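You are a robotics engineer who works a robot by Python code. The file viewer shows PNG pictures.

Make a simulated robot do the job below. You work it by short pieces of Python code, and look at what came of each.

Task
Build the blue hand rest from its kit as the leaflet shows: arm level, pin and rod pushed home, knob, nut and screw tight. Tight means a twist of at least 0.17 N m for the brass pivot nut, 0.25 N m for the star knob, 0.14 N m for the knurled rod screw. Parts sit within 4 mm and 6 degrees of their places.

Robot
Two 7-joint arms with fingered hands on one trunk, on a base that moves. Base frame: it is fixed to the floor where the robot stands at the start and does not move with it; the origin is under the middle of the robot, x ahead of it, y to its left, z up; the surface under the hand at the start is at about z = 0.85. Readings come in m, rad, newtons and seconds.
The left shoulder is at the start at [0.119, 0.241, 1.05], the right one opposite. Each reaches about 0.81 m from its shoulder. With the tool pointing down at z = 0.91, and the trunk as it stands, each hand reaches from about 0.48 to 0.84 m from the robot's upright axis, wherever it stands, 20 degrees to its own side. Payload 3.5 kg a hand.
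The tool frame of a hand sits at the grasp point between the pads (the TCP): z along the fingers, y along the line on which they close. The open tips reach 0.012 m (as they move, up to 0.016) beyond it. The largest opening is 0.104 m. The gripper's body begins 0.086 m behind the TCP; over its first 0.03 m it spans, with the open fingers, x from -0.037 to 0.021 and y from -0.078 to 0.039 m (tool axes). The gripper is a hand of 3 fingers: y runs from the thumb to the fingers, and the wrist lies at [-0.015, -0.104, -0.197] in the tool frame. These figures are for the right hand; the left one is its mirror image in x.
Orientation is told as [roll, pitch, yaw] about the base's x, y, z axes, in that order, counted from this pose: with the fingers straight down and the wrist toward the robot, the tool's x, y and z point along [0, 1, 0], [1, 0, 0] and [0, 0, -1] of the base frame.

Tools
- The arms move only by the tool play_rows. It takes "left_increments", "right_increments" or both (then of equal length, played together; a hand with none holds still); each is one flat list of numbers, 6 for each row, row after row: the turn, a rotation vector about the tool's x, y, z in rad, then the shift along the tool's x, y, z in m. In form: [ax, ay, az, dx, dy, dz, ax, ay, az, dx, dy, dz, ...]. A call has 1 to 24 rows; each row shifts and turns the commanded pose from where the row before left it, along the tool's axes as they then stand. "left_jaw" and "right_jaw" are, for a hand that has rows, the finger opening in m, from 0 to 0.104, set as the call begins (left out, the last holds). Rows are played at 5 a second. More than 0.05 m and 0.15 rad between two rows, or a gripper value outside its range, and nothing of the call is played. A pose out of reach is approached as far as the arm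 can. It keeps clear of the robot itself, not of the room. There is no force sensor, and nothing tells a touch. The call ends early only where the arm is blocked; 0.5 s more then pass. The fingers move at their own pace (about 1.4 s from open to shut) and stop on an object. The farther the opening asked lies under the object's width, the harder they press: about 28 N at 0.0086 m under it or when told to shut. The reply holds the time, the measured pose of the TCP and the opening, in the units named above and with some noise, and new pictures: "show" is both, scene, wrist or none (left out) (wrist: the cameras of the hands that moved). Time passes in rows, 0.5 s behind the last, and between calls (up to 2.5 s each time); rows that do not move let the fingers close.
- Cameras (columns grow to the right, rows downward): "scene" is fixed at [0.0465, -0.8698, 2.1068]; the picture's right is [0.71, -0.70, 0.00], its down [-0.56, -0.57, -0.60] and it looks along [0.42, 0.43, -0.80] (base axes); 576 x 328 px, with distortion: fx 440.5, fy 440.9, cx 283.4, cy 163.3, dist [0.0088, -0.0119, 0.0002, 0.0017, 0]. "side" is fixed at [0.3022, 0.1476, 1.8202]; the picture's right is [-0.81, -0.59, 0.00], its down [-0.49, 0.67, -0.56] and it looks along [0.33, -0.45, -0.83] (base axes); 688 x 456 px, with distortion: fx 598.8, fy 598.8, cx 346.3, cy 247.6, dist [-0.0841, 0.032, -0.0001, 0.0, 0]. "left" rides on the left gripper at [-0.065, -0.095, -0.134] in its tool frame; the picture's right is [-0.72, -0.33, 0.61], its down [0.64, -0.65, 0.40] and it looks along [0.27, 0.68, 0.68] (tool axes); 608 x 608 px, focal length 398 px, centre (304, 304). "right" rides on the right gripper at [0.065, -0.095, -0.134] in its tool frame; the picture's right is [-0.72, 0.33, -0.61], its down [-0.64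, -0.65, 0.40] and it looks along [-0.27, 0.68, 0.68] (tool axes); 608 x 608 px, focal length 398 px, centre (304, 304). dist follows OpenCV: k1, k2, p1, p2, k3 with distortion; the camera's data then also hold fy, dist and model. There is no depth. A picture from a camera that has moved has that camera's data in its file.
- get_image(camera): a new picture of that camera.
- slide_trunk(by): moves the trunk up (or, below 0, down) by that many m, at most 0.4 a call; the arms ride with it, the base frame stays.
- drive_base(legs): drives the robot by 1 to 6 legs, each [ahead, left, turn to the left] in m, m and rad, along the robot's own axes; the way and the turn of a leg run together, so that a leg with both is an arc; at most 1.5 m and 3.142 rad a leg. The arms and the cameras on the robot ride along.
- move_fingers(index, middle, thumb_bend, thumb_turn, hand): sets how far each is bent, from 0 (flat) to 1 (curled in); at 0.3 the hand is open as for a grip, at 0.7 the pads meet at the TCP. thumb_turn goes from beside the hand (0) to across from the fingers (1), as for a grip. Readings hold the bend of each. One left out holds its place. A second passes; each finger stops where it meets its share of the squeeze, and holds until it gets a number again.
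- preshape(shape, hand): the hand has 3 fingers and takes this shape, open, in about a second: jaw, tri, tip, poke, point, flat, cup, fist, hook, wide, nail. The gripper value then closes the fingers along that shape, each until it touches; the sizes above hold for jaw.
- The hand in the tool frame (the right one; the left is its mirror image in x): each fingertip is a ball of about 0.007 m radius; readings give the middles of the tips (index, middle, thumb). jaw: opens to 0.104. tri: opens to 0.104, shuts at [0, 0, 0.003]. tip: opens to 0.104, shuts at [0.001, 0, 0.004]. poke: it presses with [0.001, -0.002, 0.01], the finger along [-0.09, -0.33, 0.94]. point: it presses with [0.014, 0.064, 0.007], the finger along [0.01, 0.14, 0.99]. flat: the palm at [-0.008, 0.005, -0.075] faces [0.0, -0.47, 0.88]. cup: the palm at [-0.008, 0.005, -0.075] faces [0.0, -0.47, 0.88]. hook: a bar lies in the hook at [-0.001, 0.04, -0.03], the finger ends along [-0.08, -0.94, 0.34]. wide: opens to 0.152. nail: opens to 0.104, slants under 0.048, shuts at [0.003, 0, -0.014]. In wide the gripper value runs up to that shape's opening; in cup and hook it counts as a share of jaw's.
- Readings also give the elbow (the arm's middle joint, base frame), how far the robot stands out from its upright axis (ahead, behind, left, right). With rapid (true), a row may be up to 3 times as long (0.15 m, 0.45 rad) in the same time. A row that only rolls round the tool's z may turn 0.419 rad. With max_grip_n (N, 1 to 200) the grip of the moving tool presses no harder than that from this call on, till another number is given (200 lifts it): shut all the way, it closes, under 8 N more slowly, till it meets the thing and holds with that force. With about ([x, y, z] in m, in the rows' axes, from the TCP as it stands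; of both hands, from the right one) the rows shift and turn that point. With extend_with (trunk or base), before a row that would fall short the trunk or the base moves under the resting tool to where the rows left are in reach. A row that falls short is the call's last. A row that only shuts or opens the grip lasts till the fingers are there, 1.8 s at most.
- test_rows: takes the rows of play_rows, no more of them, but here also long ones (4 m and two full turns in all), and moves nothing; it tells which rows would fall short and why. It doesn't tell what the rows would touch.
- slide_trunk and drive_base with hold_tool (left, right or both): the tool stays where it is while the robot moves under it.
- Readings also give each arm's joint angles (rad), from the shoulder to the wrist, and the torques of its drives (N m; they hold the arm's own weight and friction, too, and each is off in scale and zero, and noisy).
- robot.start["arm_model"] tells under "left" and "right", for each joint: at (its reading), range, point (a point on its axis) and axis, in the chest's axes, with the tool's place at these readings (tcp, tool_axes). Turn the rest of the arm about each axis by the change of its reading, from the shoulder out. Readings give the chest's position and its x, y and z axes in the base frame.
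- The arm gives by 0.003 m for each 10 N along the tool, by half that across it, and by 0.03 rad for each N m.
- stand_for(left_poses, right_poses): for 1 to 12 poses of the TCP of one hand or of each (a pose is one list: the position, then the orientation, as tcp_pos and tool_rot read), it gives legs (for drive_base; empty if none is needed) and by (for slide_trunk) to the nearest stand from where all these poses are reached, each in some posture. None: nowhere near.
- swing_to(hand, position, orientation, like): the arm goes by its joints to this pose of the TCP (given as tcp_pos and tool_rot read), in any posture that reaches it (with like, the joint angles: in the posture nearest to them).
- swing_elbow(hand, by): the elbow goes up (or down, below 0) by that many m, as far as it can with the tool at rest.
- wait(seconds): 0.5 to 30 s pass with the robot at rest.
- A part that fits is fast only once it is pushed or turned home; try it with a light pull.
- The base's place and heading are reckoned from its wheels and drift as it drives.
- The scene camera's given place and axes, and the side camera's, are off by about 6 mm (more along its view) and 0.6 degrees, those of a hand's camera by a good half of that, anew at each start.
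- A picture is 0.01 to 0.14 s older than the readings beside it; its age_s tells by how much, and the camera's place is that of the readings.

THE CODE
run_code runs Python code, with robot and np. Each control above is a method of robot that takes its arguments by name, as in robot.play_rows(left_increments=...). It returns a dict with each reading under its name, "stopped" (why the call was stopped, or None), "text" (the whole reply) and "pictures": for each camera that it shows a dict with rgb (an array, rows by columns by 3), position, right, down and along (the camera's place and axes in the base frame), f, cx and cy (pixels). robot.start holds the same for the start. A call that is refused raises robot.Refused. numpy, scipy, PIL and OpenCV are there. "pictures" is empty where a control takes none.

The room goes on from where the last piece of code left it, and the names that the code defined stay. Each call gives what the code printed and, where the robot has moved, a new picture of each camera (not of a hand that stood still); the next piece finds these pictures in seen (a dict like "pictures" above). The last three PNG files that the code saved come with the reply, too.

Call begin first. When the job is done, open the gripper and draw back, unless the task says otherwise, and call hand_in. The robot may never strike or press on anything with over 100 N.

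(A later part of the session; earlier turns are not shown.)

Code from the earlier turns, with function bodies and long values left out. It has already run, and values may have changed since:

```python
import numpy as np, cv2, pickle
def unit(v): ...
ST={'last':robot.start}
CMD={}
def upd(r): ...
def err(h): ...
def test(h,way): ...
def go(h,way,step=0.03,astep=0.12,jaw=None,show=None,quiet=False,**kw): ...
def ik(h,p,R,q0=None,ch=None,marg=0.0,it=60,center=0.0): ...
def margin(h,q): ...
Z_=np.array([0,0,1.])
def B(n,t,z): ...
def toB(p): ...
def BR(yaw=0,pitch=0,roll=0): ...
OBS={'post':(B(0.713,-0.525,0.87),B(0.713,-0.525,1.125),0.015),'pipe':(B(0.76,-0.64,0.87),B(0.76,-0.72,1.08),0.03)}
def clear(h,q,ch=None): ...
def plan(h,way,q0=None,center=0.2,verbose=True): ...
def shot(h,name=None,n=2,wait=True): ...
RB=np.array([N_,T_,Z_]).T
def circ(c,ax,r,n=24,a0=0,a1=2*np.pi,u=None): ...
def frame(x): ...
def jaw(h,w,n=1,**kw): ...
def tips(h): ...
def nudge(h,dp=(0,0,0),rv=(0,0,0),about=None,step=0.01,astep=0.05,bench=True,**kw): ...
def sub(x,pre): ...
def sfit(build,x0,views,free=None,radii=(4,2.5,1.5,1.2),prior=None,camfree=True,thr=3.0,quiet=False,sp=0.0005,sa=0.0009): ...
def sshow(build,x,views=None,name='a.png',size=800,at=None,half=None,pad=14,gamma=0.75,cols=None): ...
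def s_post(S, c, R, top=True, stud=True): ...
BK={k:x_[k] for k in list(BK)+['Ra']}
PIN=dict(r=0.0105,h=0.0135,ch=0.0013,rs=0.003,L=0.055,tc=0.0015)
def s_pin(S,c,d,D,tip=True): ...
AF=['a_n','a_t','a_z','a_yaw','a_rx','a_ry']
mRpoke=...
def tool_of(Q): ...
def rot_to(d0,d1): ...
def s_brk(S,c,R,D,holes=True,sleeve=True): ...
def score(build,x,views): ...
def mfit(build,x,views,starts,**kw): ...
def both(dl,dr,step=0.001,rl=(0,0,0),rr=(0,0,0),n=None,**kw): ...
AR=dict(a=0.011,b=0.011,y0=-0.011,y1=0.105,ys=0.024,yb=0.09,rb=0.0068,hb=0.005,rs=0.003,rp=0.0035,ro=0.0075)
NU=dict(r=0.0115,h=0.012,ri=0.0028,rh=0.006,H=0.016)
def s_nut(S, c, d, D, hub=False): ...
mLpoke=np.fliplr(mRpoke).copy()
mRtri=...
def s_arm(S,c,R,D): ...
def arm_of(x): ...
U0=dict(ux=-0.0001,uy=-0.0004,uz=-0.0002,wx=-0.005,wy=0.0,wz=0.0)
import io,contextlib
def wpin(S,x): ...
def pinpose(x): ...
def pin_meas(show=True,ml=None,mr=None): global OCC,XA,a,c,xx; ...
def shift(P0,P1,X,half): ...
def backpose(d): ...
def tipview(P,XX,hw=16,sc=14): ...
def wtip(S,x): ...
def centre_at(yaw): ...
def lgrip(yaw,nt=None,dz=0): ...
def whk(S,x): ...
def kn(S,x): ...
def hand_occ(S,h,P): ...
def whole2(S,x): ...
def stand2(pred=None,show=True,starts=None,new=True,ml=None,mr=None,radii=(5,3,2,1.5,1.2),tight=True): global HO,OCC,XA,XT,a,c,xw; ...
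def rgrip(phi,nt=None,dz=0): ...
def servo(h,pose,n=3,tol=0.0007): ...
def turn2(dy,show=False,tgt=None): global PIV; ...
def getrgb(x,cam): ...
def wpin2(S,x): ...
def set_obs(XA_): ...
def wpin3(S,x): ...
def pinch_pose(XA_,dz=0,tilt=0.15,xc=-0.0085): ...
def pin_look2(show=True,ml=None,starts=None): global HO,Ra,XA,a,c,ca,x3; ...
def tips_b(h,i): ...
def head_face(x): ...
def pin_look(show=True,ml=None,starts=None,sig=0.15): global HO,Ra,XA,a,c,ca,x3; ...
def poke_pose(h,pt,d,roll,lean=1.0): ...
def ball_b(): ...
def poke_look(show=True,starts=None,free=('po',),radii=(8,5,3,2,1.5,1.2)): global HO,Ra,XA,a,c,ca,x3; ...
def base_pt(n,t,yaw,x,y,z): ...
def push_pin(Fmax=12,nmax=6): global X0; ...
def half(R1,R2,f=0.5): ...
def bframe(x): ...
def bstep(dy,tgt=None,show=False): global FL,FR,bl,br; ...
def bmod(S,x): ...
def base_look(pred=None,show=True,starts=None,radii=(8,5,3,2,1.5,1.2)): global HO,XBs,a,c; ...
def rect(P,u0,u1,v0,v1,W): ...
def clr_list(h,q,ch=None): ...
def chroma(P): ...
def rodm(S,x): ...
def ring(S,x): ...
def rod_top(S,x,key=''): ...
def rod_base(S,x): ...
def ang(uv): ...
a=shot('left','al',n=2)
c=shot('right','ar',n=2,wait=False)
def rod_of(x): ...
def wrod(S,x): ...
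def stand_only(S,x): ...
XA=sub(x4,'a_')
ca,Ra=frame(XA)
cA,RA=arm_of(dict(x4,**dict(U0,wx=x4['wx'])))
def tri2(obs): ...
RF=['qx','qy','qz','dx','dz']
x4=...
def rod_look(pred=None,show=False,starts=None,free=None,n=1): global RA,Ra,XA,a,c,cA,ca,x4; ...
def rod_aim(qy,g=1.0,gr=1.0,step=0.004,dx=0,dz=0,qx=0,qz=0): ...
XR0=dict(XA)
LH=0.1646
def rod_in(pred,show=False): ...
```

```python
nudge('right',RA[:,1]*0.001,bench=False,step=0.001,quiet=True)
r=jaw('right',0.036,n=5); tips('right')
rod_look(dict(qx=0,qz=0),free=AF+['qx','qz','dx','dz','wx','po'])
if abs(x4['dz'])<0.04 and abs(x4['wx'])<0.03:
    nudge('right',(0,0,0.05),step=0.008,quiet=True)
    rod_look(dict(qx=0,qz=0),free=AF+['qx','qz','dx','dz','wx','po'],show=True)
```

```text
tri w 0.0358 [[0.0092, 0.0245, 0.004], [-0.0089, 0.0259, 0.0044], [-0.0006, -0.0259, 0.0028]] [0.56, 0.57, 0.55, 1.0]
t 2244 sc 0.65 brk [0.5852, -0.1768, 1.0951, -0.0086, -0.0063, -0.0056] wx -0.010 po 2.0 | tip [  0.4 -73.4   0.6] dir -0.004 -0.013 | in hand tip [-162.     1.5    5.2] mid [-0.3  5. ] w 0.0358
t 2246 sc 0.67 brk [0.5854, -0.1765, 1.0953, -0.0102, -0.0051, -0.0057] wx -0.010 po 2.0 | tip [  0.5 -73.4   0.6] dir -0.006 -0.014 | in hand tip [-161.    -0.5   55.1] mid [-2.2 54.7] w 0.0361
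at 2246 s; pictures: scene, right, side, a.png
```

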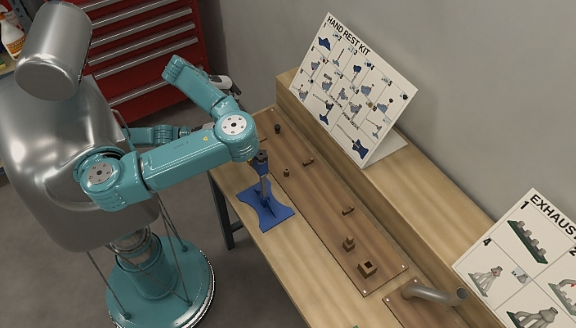

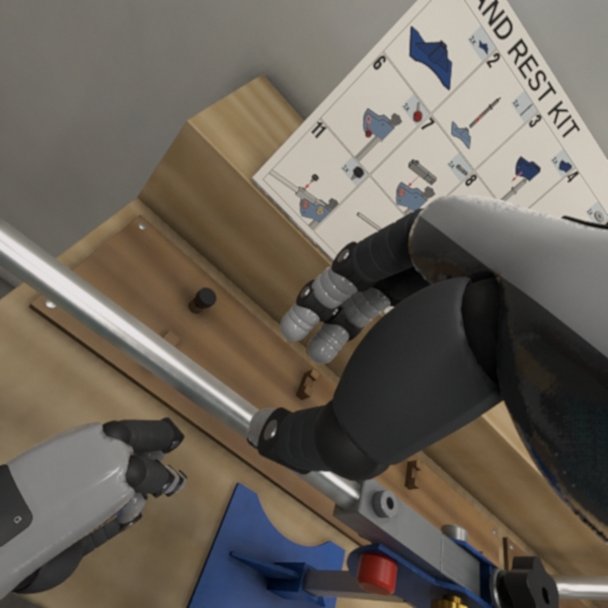

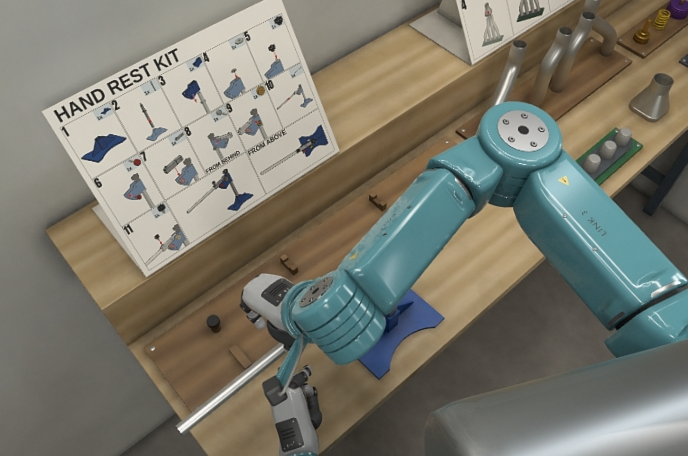

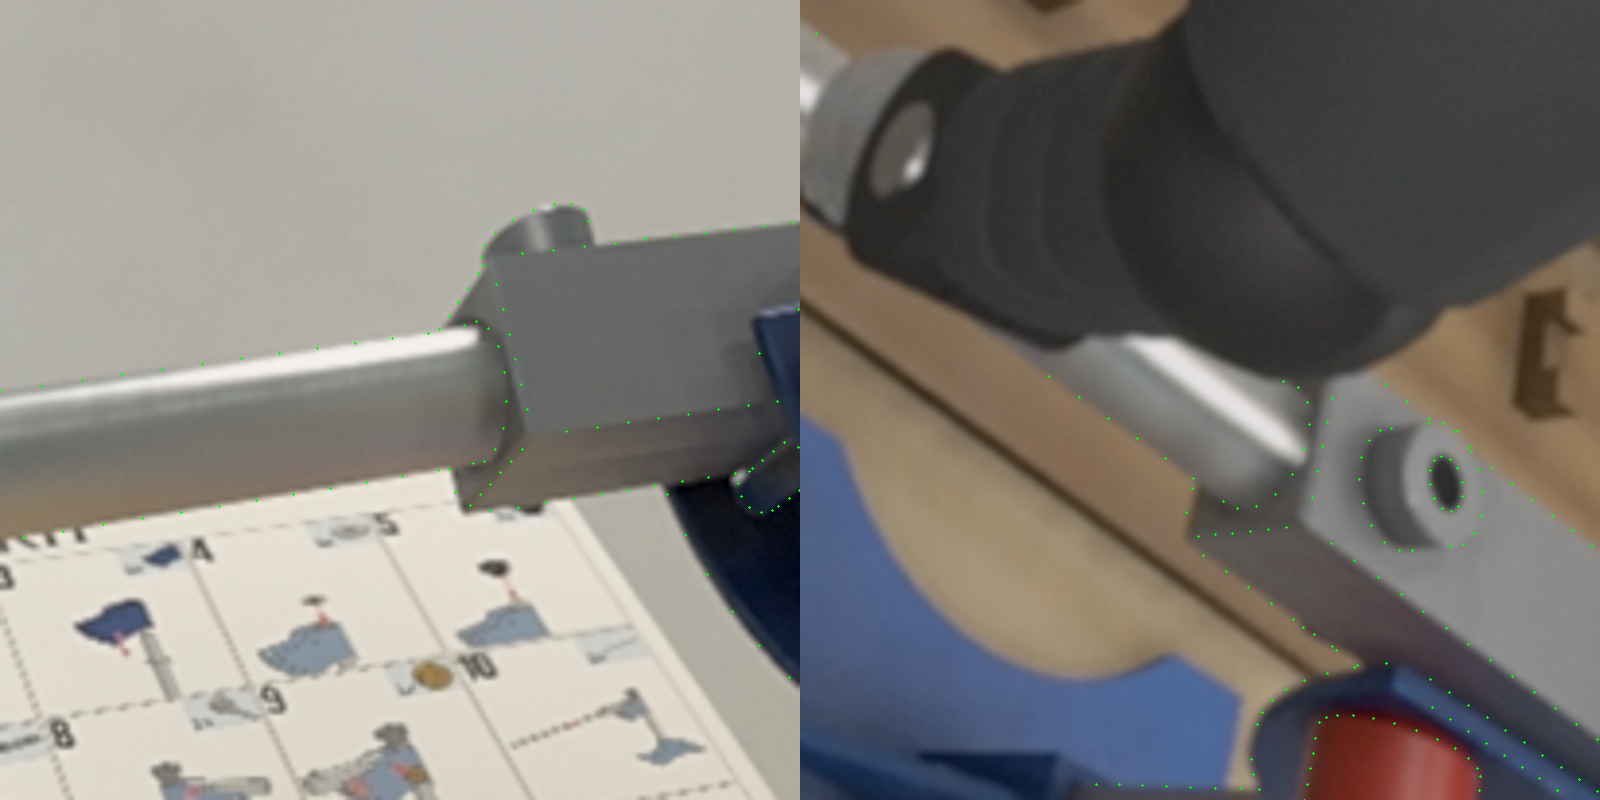

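```python
x4['qy']=-0.073
tip,drod=rod_of(x4); REND=tip+drod*0.330; print(toB(REND))
def set_obs2():
    set_obs(XA); ca,Ra=frame(XA)
    OBS['brk']=(ca+Ra@[0,0,-0.02],ca+Ra@[0,0.115,-0.02],0.03); OBS['knob']=(ca+[0,0,0.015],ca+[0,0,0.016],0.027)
    OBS['rod']=(ca+Ra@[0,0.13,-0.016],ca+Ra@[0,0.389,-0.023],0.009)
set_obs2()
ptR=ca+Ra@np.array([0,-BK['yb'],-0.020])
for roll in (0,0.3,0.6,0.9):
    for lean in (0.3,0.7):
        p,R=poke_pose('right',ptR,Ra[:,1],roll,lean); q,e=ik('right',p,R,np.array([0.9,0.7,-1.2,1.6,2.1,-0.5,0.7]),center=0.2)
        p2,R2=poke_pose('left',REND,-drod,roll,lean); q2,e2=ik('left',p2,R2,np.array([0.3,0.6,-0.6,1.9,0.8,-0.5,1.3]),center=0.2)
        print(roll,lean,'R',round(e,4),round(margin('right',q),2),clear('right',q)[0].round(3),q.round(2),'| L',round(e2,4),round(margin('left',q2),2),clear('left',q2)[0].round(3),q2.round(2))
```

```text
[0.588  0.2103 1.071 ]
0 0.3 R 0.0 0.73 0.042 [-0.09  0.55  0.22  1.78  2.06 -0.9   0.18] | L 0.0 0.58 0.052 [ 0.55  1.19 -1.19  1.93  0.95  0.49  1.62]
0 0.7 R 0.0 0.63 0.042 [-0.18  0.49  0.24  1.88  2.01 -0.76  0.2 ] | L 0.0 0.5 0.053 [ 0.17  1.09 -0.78  2.01  1.1   0.39  1.36]
0.3 0.3 R 0.0 0.63 0.042 [-0.14  0.84  0.08  1.88  2.05 -0.71  0.55] | L 0.0 0.48 0.052 [-0.07  0.82 -0.19  2.04  1.79 -0.43  0.78]
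0.3 0.7 R 0.0 0.51 0.042 [-0.27  0.89  0.08  2.01  1.98 -0.47  0.65] | L 0.0 0.37 0.053 [-0.09  0.95 -0.32  2.14  1.18 -0.15  1.44]
0.6 0.3 R 0.0 0.58 0.042 [-0.07  1.19 -0.15  1.93  2.17 -0.56  0.85] | L 0.0 0.42 0.052 [ 0.07  1.02 -0.34  2.09  1.59 -0.46  1.37]
0.6 0.7 R 0.0 0.45 0.042 [-0.18  1.37 -0.19  2.07  2.13 -0.24  0.97] | L 0.0 0.3 0.053 [-0.08  0.84 -0.14  2.21  1.13 -0.62  1.7 ]
0.9 0.3 R 0.0 0.55 0.042 [ 0.56  1.42 -0.86  1.92  2.31 -0.57  1.1 ] | L 0.0 0.43 0.052 [ 0.15  0.96 -0.27  2.08  1.52 -0.82  1.7 ]
0.9 0.7 R 0.0 0.46 0.038 [ 0.9   1.51 -1.24  2.06  2.03 -0.4   1.43] | L 0.0 0.31 0.053 [ 0.07  0.82 -0.12  2.21  1.21 -0.99  1.92]
at 2246 s; pictures: none, as the robot has not moved
```

```python
yb=Ra[:,1]
pr_,Rr_=poke_pose('right',ptR,yb,0.6,0.3); pl_,Rl_=poke_pose('left',REND,-drod,0.6,0.3)
pR,RR_=CMD['right']; pL,RL_=CMD['left']
wayR=[(pR+Z_*0.06,RR_),(B(0.60,-0.22,1.21),BR(0.3,-0.1)),(B(0.60,-0.30,1.15),half(BR(0.3,-0.1),Rr_)),(pr_-yb*0.07,Rr_),(pr_-yb*0.025,Rr_)]
wayL=[(B(0.53,0.16,0.96),RL_),(B(0.54,0.29,1.0),half(RL_,Rl_)),(pl_+drod*0.07,Rl_),(pl_+drod*0.03,Rl_)]
plan('right',wayR); plan('left',wayL)
print(test('right',wayR)[:100]); print(test('left',wayL)[:100])
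```

```text
plan [0.587 0.043 1.191] clear 0.125 palm-rod margin 0.47 err 0.0000 [ 2.1   0.28 -1.71  2.    1.29 -1.51  1.73]
 plan [ 0.6  -0.22  1.21] clear 0.112 palm-knob margin 0.25 err 0.0000 [ 1.72  1.29 -1.29  2.18  1.38 -1.23  0.63]
 plan [ 0.6  -0.3   1.15] clear 0.123 palm-knob margin 0.39 err 0.0000 [ 1.16  1.53 -1.07  1.79  2.08 -0.9   0.44]
 plan [ 0.585 -0.269  1.074] clear 0.108 palm-brk margin 0.08 err 0.0000 [-0.15  1.04  0.15  1.74  2.12 -0.91  0.79]
 plan [ 0.585 -0.224  1.074] clear 0.065 palm-brk margin 0.65 err 0.0000 [-0.1   0.86  0.18  1.87  1.85 -0.95  1.  ]
 plan [0.53 0.16 0.96] clear 0.065 palm-bench margin 0.46 err 0.0000 [-0.38  0.45 -0.33  2.06 -0.27  0.12  0.99]
 plan [0.54 0.29 1.  ] clear 0.078 palm-bench margin 0.38 err 0.0000 [-0.42  1.18 -0.21  2.08  0.61  0.16  1.48]
 plan [0.588 0.291 1.067] clear 0.117 palm-rod margin 0.13 err 0.0000 [ 1.45  1.43 -2.01  1.96  0.34  0.33  2.88]
 plan [0.588 0.251 1.068] clear 0.079 palm-rod margin 0.47 err 0.0000 [ 1.47  1.36 -2.04  2.04  0.7   0.21  2.53]
right hand would fall short: row 4 (row 4: joint 5 at its end (1 is at the shoulder); short by 0.013
every row is in reach
left fingertips at the last pose, as now bent (base frame): [[0.63, 0.117, 1.0
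at 2246 s; pictures: scene, side
```

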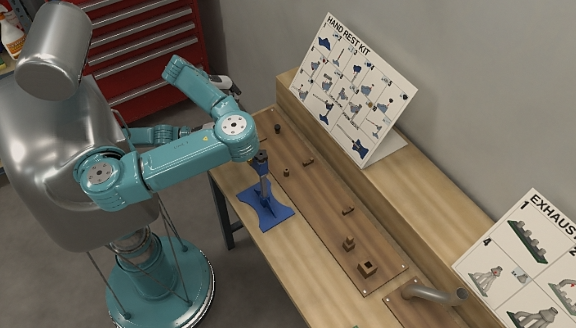

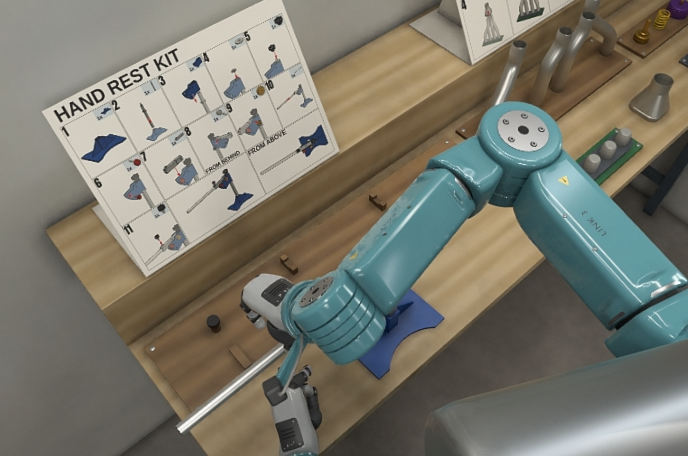

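```python
for roll,dn in ((0.6,0.0),(1.2,0.0),(1.2,0.3),(0.9,0.3),(0.6,0.3),(0.3,0.3)):
    d=unit(yb*np.cos(dn)-Z_*np.sin(dn)); pr_,Rr_=poke_pose('right',ptR,d,roll,0.3)
    R1=BR(0.8,-0.2)
    wayR=[(pR+Z_*0.06,RR_),(B(0.60,-0.20,1.20),BR(0.3,-0.1)),(B(0.60,-0.28,1.12),R1),(pr_-yb*0.06,Rr_),(pr_-yb*0.0,Rr_)]
    print(roll,dn,test('right',wayR)[:110].replace('\n',' '))
    plan('right',wayR[:]) if 'every' in test('right',wayR)[:10] else None
for roll in (0,0.3):
    pl_,Rl_=poke_pose('left',REND,-drod,roll,0.3)
    wayL=[(B(0.53,0.16,0.96),RL_),(B(0.54,0.28,1.0),half(RL_,Rl_)),(pl_+drod*0.06,Rl_),(pl_+drod*0.0,Rl_)]
    print(roll,test('left',wayL)[:30]); plan('left',wayL)
```

```text
0.6 0.0 every row is in reach right fingertips at the last pose, as now bent (base frame): [[0.554, -0.321, 1.068], [0
 plan [0.587 0.043 1.191] clear 0.125 palm-rod margin 0.47 err 0.0000 [ 2.1   0.28 -1.71  2.    1.29 -1.51  1.73]
 plan [ 0.6 -0.2  1.2] clear 0.104 palm-knob margin 0.25 err 0.0000 [ 1.73  1.25 -1.33  2.22  1.32 -1.23  0.71]
 plan [ 0.6  -0.28  1.12] clear 0.095 palm-knob margin 0.34 err 0.0000 [ 1.24  1.48 -1.16  1.92  1.93 -0.83 -0.53]
 plan [ 0.585 -0.259  1.074] clear 0.099 palm-brk margin 0.64 err 0.0000 [-0.04  0.73  0.33  1.77  1.78 -1.19  0.96]
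 plan [ 0.585 -0.199  1.074] clear 0.042 palm-brk margin 0.58 err 0.0000 [-0.04  0.68  0.23  1.93  1.64 -1.08  1.1 ]
1.2 0.0 every row is in reach right fingertips at the last pose, as now bent (base frame): [[0.546, -0.32, 1.055], [0.
 plan [0.587 0.043 1.191] clear 0.125 palm-rod margin 0.47 err 0.0000 [ 2.1   0.28 -1.71  2.    1.29 -1.51  1.73]
 plan [ 0.6 -0.2  1.2] clear 0.104 palm-knob margin 0.25 err 0.0000 [ 1.73  1.25 -1.33  2.22  1.32 -1.23  0.71]
 plan [ 0.6  -0.28  1.12] clear 0.095 palm-knob margin 0.34 err 0.0000 [ 1.24  1.48 -1.16  1.92  1.93 -0.83 -0.53]
 plan [ 0.584 -0.259  1.074] clear 0.097 palm-knob margin 0.63 err 0.0000 [ 0.2   1.13 -0.1   1.69  1.95 -1.26  1.48]
 plan [ 0.584 -0.199  1.074] clear 0.038 palm-knob margin 0.67 err 0.0000 [ 0.24  1.07 -0.17  1.85  1.82 -1.18  1.66]
1.2 0.3 every row is in reach right fingertips at the last pose, as now bent (base frame): [[0.545, -0.325, 1.059], [0
 plan [0.587 0.043 1.191] clear 0.125 palm-rod margin 0.47 err 0.0000 [ 2.1   0.28 -1.71  2.    1.29 -1.51  1.73]
 plan [ 0.6 -0.2  1.2] clear 0.104 palm-knob margin 0.25 err 0.0000 [ 1.73  1.25 -1.33  2.22  1.32 -1.23  0.71]
 plan [ 0.6  -0.28  1.12] clear 0.095 palm-knob margin 0.34 err 0.0000 [ 1.24  1.48 -1.16  1.92  1.93 -0.83 -0.53]
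 plan [ 0.584 -0.258  1.078] clear 0.084 palm-knob margin 0.60 err 0.0000 [ 0.72  1.43 -0.77  1.86  1.88 -1.04  1.62]
 plan [ 0.584 -0.198  1.077] clear 0.028 palm-knob margin 0.52 err 0.0000 [ 0.75  1.33 -0.77  1.99  1.7  -1.05  1.87]
0.9 0.3 every row is in reach right fingertips at the last pose, as now bent (base frame): [[0.55, -0.325, 1.064], [0.
 plan [0.587 0.043 1.191] clear 0.125 palm-rod margin 0.47 err 0.0000 [ 2.1   0.28 -1.71  2.    1.29 -1.51  1.73]
 plan [ 0.6 -0.2  1.2] clear 0.104 palm-knob margin 0.25 err 0.0000 [ 1.73  1.25 -1.33  2.22  1.32 -1.23  0.71]
 plan [ 0.6  -0.28  1.12] clear 0.095 palm-knob margin 0.34 err 0.0000 [ 1.24  1.48 -1.16  1.92  1.93 -0.83 -0.53]
 plan [ 0.584 -0.258  1.077] clear 0.088 palm-knob margin 0.59 err 0.0000 [ 0.54  1.53 -0.74  1.92  2.01 -0.69  1.26]
 plan [ 0.585 -0.199  1.077] clear 0.032 palm-knob margin 0.45 err 0.0000 [ 0.55  1.42 -0.69  2.07  1.67 -0.71  1.62]
0.6 0.3 every row is in reach right fingertips at the last pose, as now bent (base frame): [[0.554, -0.323, 1.071], [0
 plan [0.587 0.043 1.191] clear 0.125 palm-rod margin 0.47 err 0.0000 [ 2.1   0.28 -1.71  2.    1.29 -1.51  1.73]
 plan [ 0.6 -0.2  1.2] clear 0.104 palm-knob margin 0.25 err 0.0000 [ 1.73  1.25 -1.33  2.22  1.32 -1.23  0.71]
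 plan [ 0.6  -0.28  1.12] clear 0.095 palm-knob margin 0.34 err 0.0000 [ 1.24  1.48 -1.16  1.92  1.93 -0.83 -0.53]
 plan [ 0.585 -0.259  1.077] clear 0.093 palm-knob margin 0.45 err 0.0000 [ 0.46  1.59 -0.8   1.93  2.41 -0.43  0.63]
 plan [ 0.585 -0.199  1.077] clear 0.037 palm-knob margin 0.44 err 0.0000 [ 0.42  1.48 -0.71  2.08  1.82 -0.38  1.21]
0.3 0.3 right hand would fall short: row 4 (row 4: joint 5 at its end (1 is at the shoulder); short by 0.007 m and 0.2
0 every row is in reach
left fin
 plan [0.53 0.16 0.96] clear 0.065 palm-bench margin 0.46 err 0.0000 [-0.38  0.45 -0.33  2.06 -0.27  0.12  0.99]
 plan [0.54 0.28 1.  ] clear 0.076 palm-bench margin 0.46 err 0.0000 [-0.33  1.04 -0.3   1.94  0.37  0.43  1.42]
 plan [0.589 0.281 1.068] clear 0.103 wrist-bench margin 0.60 err 0.0000 [ 0.35  1.26 -0.96  1.83  0.64  0.59  1.96]
 plan [0.589 0.221 1.069] clear 0.052 palm-rod margin 0.58 err 0.0000 [ 0.42  1.16 -1.03  1.93  0.84  0.44  1.7 ]
0.3 every row is in reach
left fin
 plan [0.53 0.16 0.96] clear 0.065 palm-bench margin 0.46 err 0.0000 [-0.38  0.45 -0.33  2.06 -0.27  0.12  0.99]
 plan [0.54 0.28 1.  ] clear 0.076 palm-bench margin 0.42 err 0.0000 [-0.37  1.1  -0.28  2.02  0.5   0.28  1.43]
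 plan [0.589 0.281 1.067] clear 0.107 palm-rod margin 0.50 err 0.0000 [ 0.68  1.38 -1.28  1.93  0.66  0.41  2.24]
 plan [0.589 0.221 1.069] clear 0.052 palm-rod margin 0.48 err 0.0000 [ 0.67  1.27 -1.25  2.04  1.04  0.25  1.82]
at 2246 s; pictures: scene, side
```

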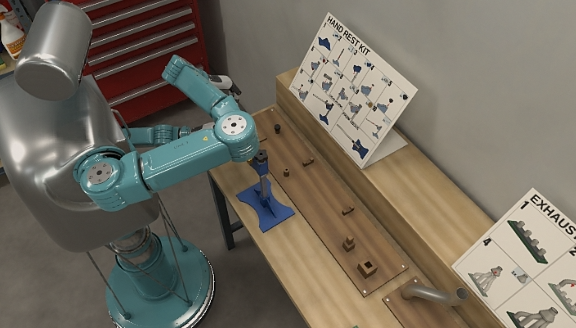

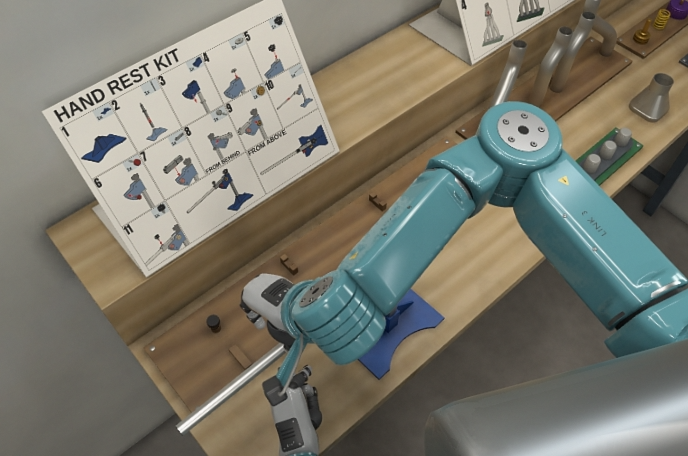

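```python
pr_,Rr_=poke_pose('right',ptR,yb,0.6,0.3); pl_,Rl_=poke_pose('left',REND,-drod,0.0,0.3)
wayR=[(pR+Z_*0.06,RR_),(B(0.60,-0.20,1.20),BR(0.3,-0.1)),(B(0.60,-0.28,1.12),BR(0.8,-0.2)),(pr_-yb*0.06,Rr_),(pr_-yb*0.025,Rr_)]
wayL=[(B(0.53,0.16,0.96),RL_),(B(0.54,0.28,1.0),half(RL_,Rl_)),(pl_+drod*0.06,Rl_),(pl_+drod*0.03,Rl_)]
go('right',wayR[:3],step=0.015,astep=0.08)
upd(robot.preshape(shape='poke',hand='right'))
go('right',wayR[3:],step=0.01,astep=0.08)
print(clr_list('right',np.array(ST['last']['right_joint angles'])))
go('left',wayL,step=0.012,astep=0.08)
print(clr_list('left',np.array(ST['last']['left_joint angles'])))
def wrod2(S,x):
    ca,Ra=frame(sub(x,'a_'))
    if S.vis:
        S.cyl(ca+Ra[:,2]*0.012,ca+Ra[:,2]*0.029,0.0225,0,0); S.cyl(ca,ca+Ra[:,2]*0.014,0.015,0,0)
    s_brk(S,ca,Ra,BK); s_post(S,ca-Ra[:,2]*0.0015,Ra,top=False,stud=False)
    s_arm(S,*arm_of(dict(x,**dict(U0,wx=x['wx']))),dict(AR,ro=x['ro']))
    s_nut(S,ca+Ra@np.array([-BK['w']-0.0158,BK['yp'],BK['zp']]),Ra[:,0],NU)
    s_pin(S,ca+Ra@np.array([-BK['w']-PIN['h']-x['po'],BK['ya'],BK['za']-0.0004]),Ra[:,0],PIN)
    cA,RA=arm_of(dict(x,**dict(U0,wx=x['wx']))); m=cA+RA@np.array([0,AR['y1'],-0.0003]); d=RA@unit(np.array([x['dx'],1,x['dz']]))
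    S.cyl(m,m+d*x['L'],x['r'],40,24,caps=(0,1),trim=(0.03,0.99))
    if not S.vis or (S.cam-(m+d*x['L']))@d>0.02 or True: S.add(circ(m+d*x['L'],d,0.0064,20),bool((S.cam-(m+d*x['L']))@d>0.02))
x5=dict(x4,L=0.257); 
def end_look(show=True,starts=None):
    global a,c,x5,XA,ca,Ra,cA,RA,REND,drod
    a=shot('left','al',n=1); c=shot('right','ar',n=1,wait=False); a['mask']=mLpoke; c['mask']=mRpoke
    with contextlib.redirect_stdout(io.StringIO()):
        x5=mfit(wrod2,x5,[a,c],starts or [{},{'L':0.003},{'L':-0.003},{'dx':0.01},{'dx':-0.01}],free=AF+['dx','dz','wx','L','po'],radii=(8,5,3,2,1.5,1.2),sp=0.0015,sa=0.003,prior={'a_rx':(-0.005,0.006),'a_z':(1.0948,0.001),'a_ry':(-0.002,0.005),'wx':(-0.008,0.004),'dz':(-0.013,0.005),'dx':(0,0.008),'po':(0.0018,0.001)})
    XA=sub(x5,'a_'); ca,Ra=frame(XA); cA,RA=arm_of(dict(x5,**dict(U0,wx=x5['wx']))); drod=RA@unit(np.array([x5['dx'],1,x5['dz']])); REND=cA+RA@np.array([0,AR['y1'],-0.0003])+drod*x5['L']
    p,R=tool_of(sfit.views[0]); bl=Ra.T@(p+R@np.array(ST['last']['left_fingertips'][0])-REND); p,R=tool_of(sfit.views[1]); br=Ra.T@(p+R@np.array(ST['last']['right_fingertips'][0])-ca)
    print('t %.0f sc %.2f'%(ST['last']['clock'],score(wrod2,x5,sfit.views)),'brk',[round(float(XA[k]),4) for k in ('n','t','z','yaw','rx','ry')],'wx %.3f po %.1f L %.1f dir %.3f %.3f'%(x5['wx'],x5['po']*1000,x5['L']*1000,x5['dx'],x5['dz']),'Lball-end',(bl*1000).round(1),'Rball',(br*1000).round(1))
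    if show: sshow(wrod2,x5,None,'a.png',size=800)
    return bl,br
bl,br=end_look()
```

```text
right t 2252.8 p [ 0.5264 -0.4006  1.1206] rpy [-0.005 -0.203  0.59 ] w 0.0361 err mm [-0.9 -0.1  0.6] mrad [-2. -5.  2.] q [1.463, 1.489, -1.386, 1.927, 1.95, -0.812, -0.534]
right t 2261.5 p [ 0.5249 -0.3398  1.0755] rpy [ 1.524  0.592 -0.353] w 0.0001 err mm [0.3 2.4 1.6] mrad [-1. -5. -4.] q [0.033, 1.407, -0.393, 1.887, 2.681, -0.476, 0.447]
{'upper': (0.326, 'knob'), 'fore': (0.17, 'knob'), 'wrist': (0.129, 'brk'), 'palm': (0.063, 'brk'), 'cam': (0.132, 'knob')}
left t 2269.6 p [0.6291 0.1201 1.069 ] rpy [-1.622  0.006 -0.119] w 0.0001 err mm [ 0.2 -0.6  0.5] mrad [ 5.  1. -2.] q [0.101, 1.112, -0.592, 1.895, 0.319, 0.421, 2.183]
{'upper': (0.367, 'rod'), 'fore': (0.189, 'rod'), 'wrist': (0.146, 'rod'), 'palm': (0.08, 'rod'), 'cam': (0.161, 'rod')}
t 2270 sc 0.67 brk [0.5848, -0.1767, 1.0952, -0.0107, -0.0052, -0.0038] wx -0.012 po 2.3 L 258.3 dir -0.003 -0.009 Lball-end [ 0.5 37.2  1. ] Rball [ 10.7 -41.5 -27.2]
at 2270 s; pictures: scene, right, left, side, a.png
```

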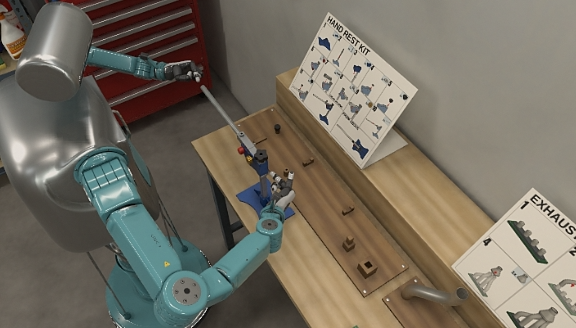

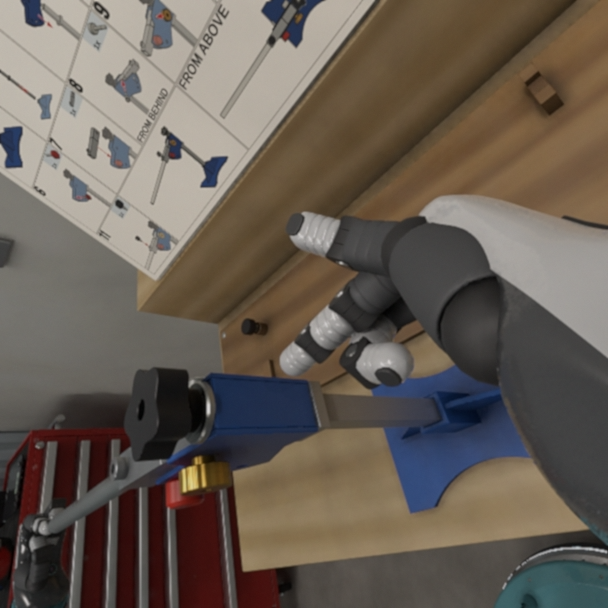

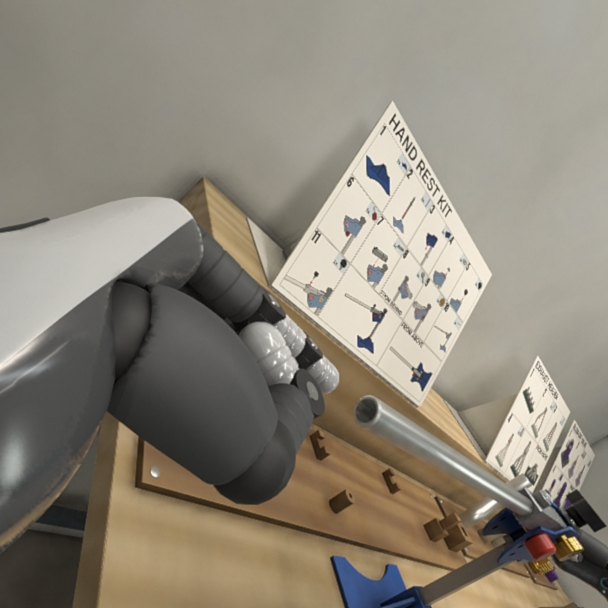

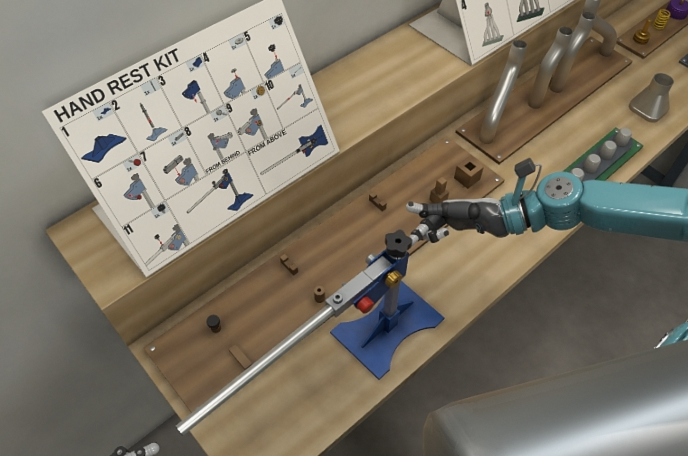

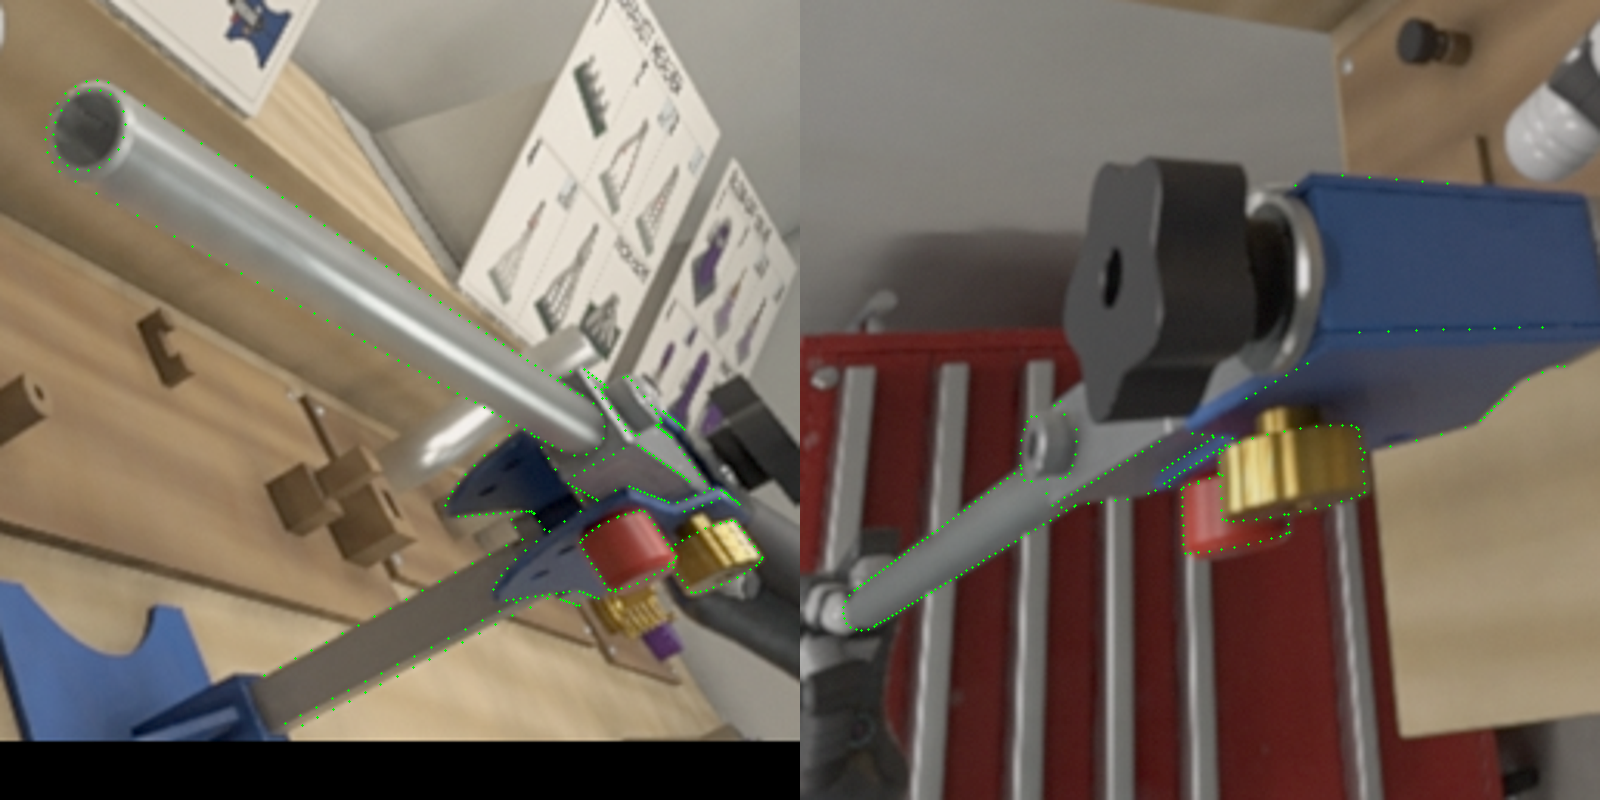

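```python
tips('right')
nudge('right',-yb*0.03,bench=False,step=0.008,quiet=True)
r=upd(robot.move_fingers(index=0.2,middle=0.3,hand='right')); tips('right')
r=upd(robot.move_fingers(thumb_bend=0.3,thumb_turn=1.0,hand='right')); tips('right')
print(np.round(ST['last']['right_joint angles'],2))
```

```text
poke w 0.0001 [[0.0003, 0.0118, 0.0059], [-0.0083, -0.0038, -0.0468], [0.0357, 0.0386, -0.0298]] [0.62, 0.93, 0.0, 0.09]
fingers w 0.0346 [[0.0037, 0.0341, 0.0078], [-0.0101, 0.0034, -0.0276], [0.0351, 0.0406, -0.03]] [0.46, 0.81, 0.0, 0.1]
fingers w 0.0506 [[0.0067, 0.0565, 0.0048], [-0.0101, 0.0292, -0.0094], [0.053, 0.012, -0.0129]] [0.32, 0.6, 0.34, 0.49]
[-0.11  1.37 -0.21  1.79  2.65 -0.6   0.45]
at 2274 s; pictures: scene, right, side
```

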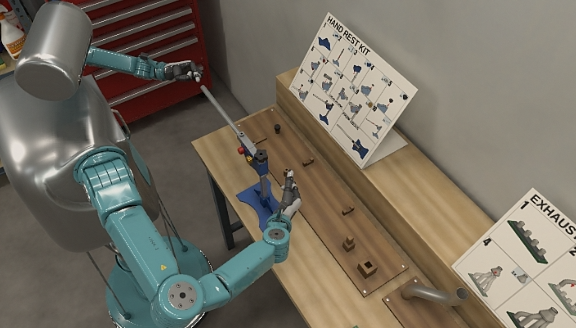

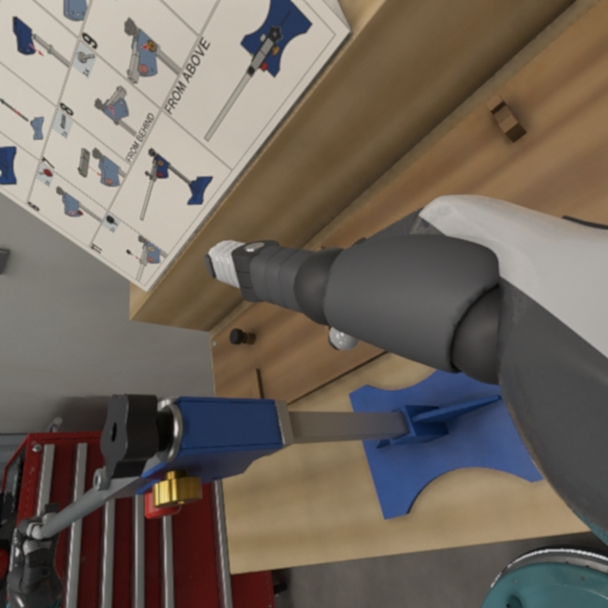

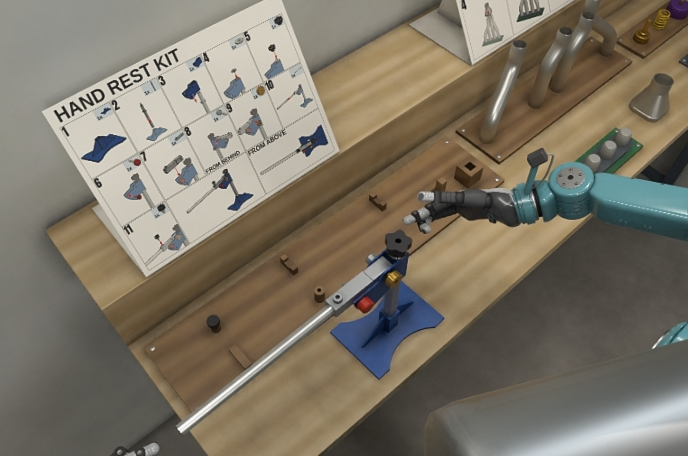

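```python
upd(robot.wait(seconds=1.5)); tips('right')
upd(robot.preshape(shape='tri',hand='right')); upd(robot.wait(seconds=1.0)); tips('right')
r=jaw('right',0.058,n=6,max_grip_n=200); tips('right')
upd(robot.preshape(shape='poke',hand='right')); tips('right'); upd(robot.wait(seconds=1.5)); tips('right')
```

```text
fingers w 0.1116 [[0.0079, 0.0737, -0.0038], [-0.0102, 0.0451, -0.0012], [0.0362, -0.0498, -0.0004]] [0.2, 0.42, 0.34, 0.75]
tri w 0.1024 [[0.0094, 0.0586, 0.0023], [-0.0085, 0.0584, 0.0038], [0.0001, -0.0594, 0.0018]] [0.3, 0.3, 0.3, 0.97]
tri w 0.0585 [[0.008, 0.0355, 0.0041], [-0.0091, 0.0362, 0.004], [0.0001, -0.037, 0.0026]] [0.47, 0.47, 0.47, 1.0]
poke w 0.0001 [[0.0019, 0.0028, 0.004], [-0.0083, -0.0026, -0.0425], [0.0125, 0.0012, -0.0363]] [0.7, 0.9, 1.0, 0.92]
poke w 0.0001 [[0.0016, -0.0001, 0.0029], [-0.0087, -0.003, -0.0473], [0.0059, -0.0036, -0.0404]] [0.71, 0.93, 1.0, 1.0]
at 2283 s; pictures: scene, right, side
```

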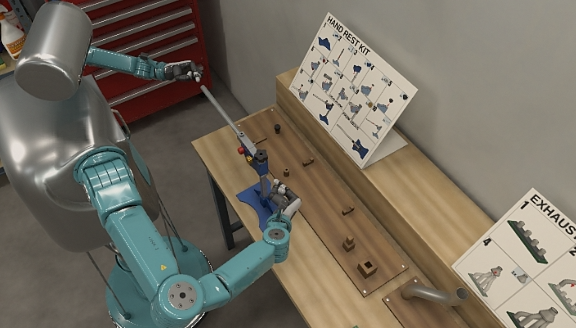

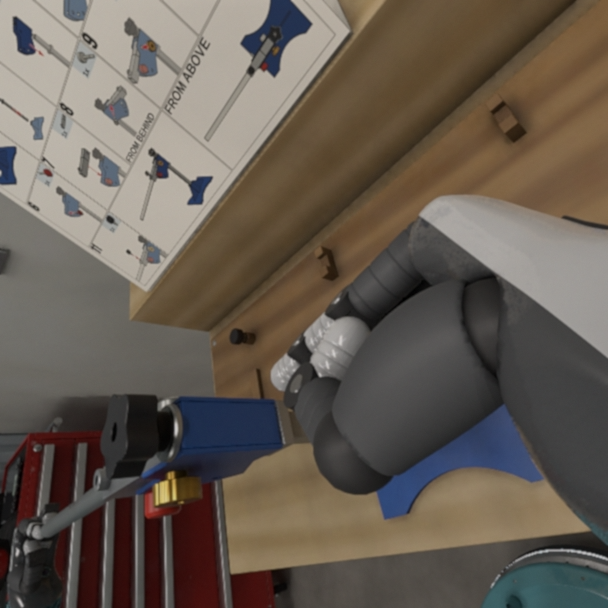

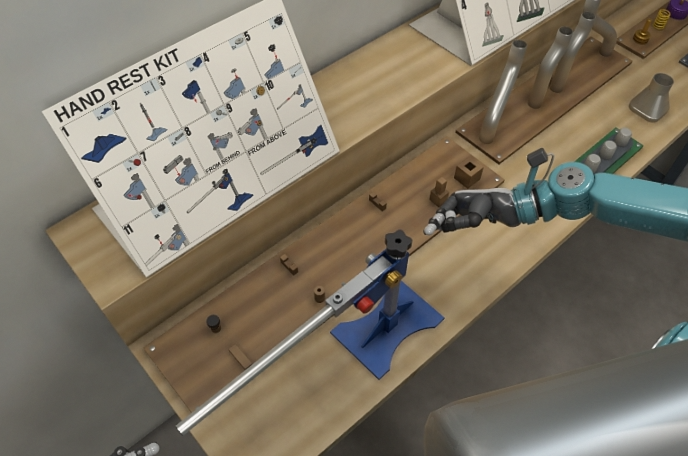

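```python
print(margin('right',np.array(ST['last']['right_joint angles'])), ST['last']['right_elbow'])
r=upd(robot.swing_elbow(hand='right',by=-0.04)); print(np.round(r['right_joint angles'],2), margin('right',np.array(r['right_joint angles'])), clear('right',np.array(r['right_joint angles'])))
bl,br=end_look(show=False)
tl=np.array([0,0.012,0]); tr=np.array([0,-BK['yb']-0.007-0.006,-0.020])
both(Ra@(tl-bl),Ra@(tr-br),step=0.005)
print(ST['last']['stopped'],np.round(ST['last']['right_joint angles'],2))
bl,br=end_look()
```

```text
0.21334000000000009 [0.1013, -0.5096, 1.2243]
[-0.17  1.21 -0.    1.79  2.34 -0.7   0.68] 0.5233400000000001 (np.float64(0.09268773572090921), 'palm-brk')
t 2285 sc 0.65 brk [0.584, -0.1773, 1.0948, -0.0115, -0.0048, -0.0045] wx -0.012 po 2.3 L 259.5 dir -0.007 -0.007 Lball-end [ 1.3 36.2  0.6] Rball [  1.5 -72.4 -18.3]
None [-0.1   1.22 -0.14  1.92  2.23 -0.55  0.79]
t 2288 sc 0.62 brk [0.5838, -0.1767, 1.0951, -0.0113, -0.0081, -0.0042] wx -0.010 po 2.2 L 260.3 dir -0.006 -0.007 Lball-end [ 1.2  9.9 -1.2] Rball [ -0.4 -26.4 -21.1]
at 2288 s; pictures: scene, right, left, side, a.png
```

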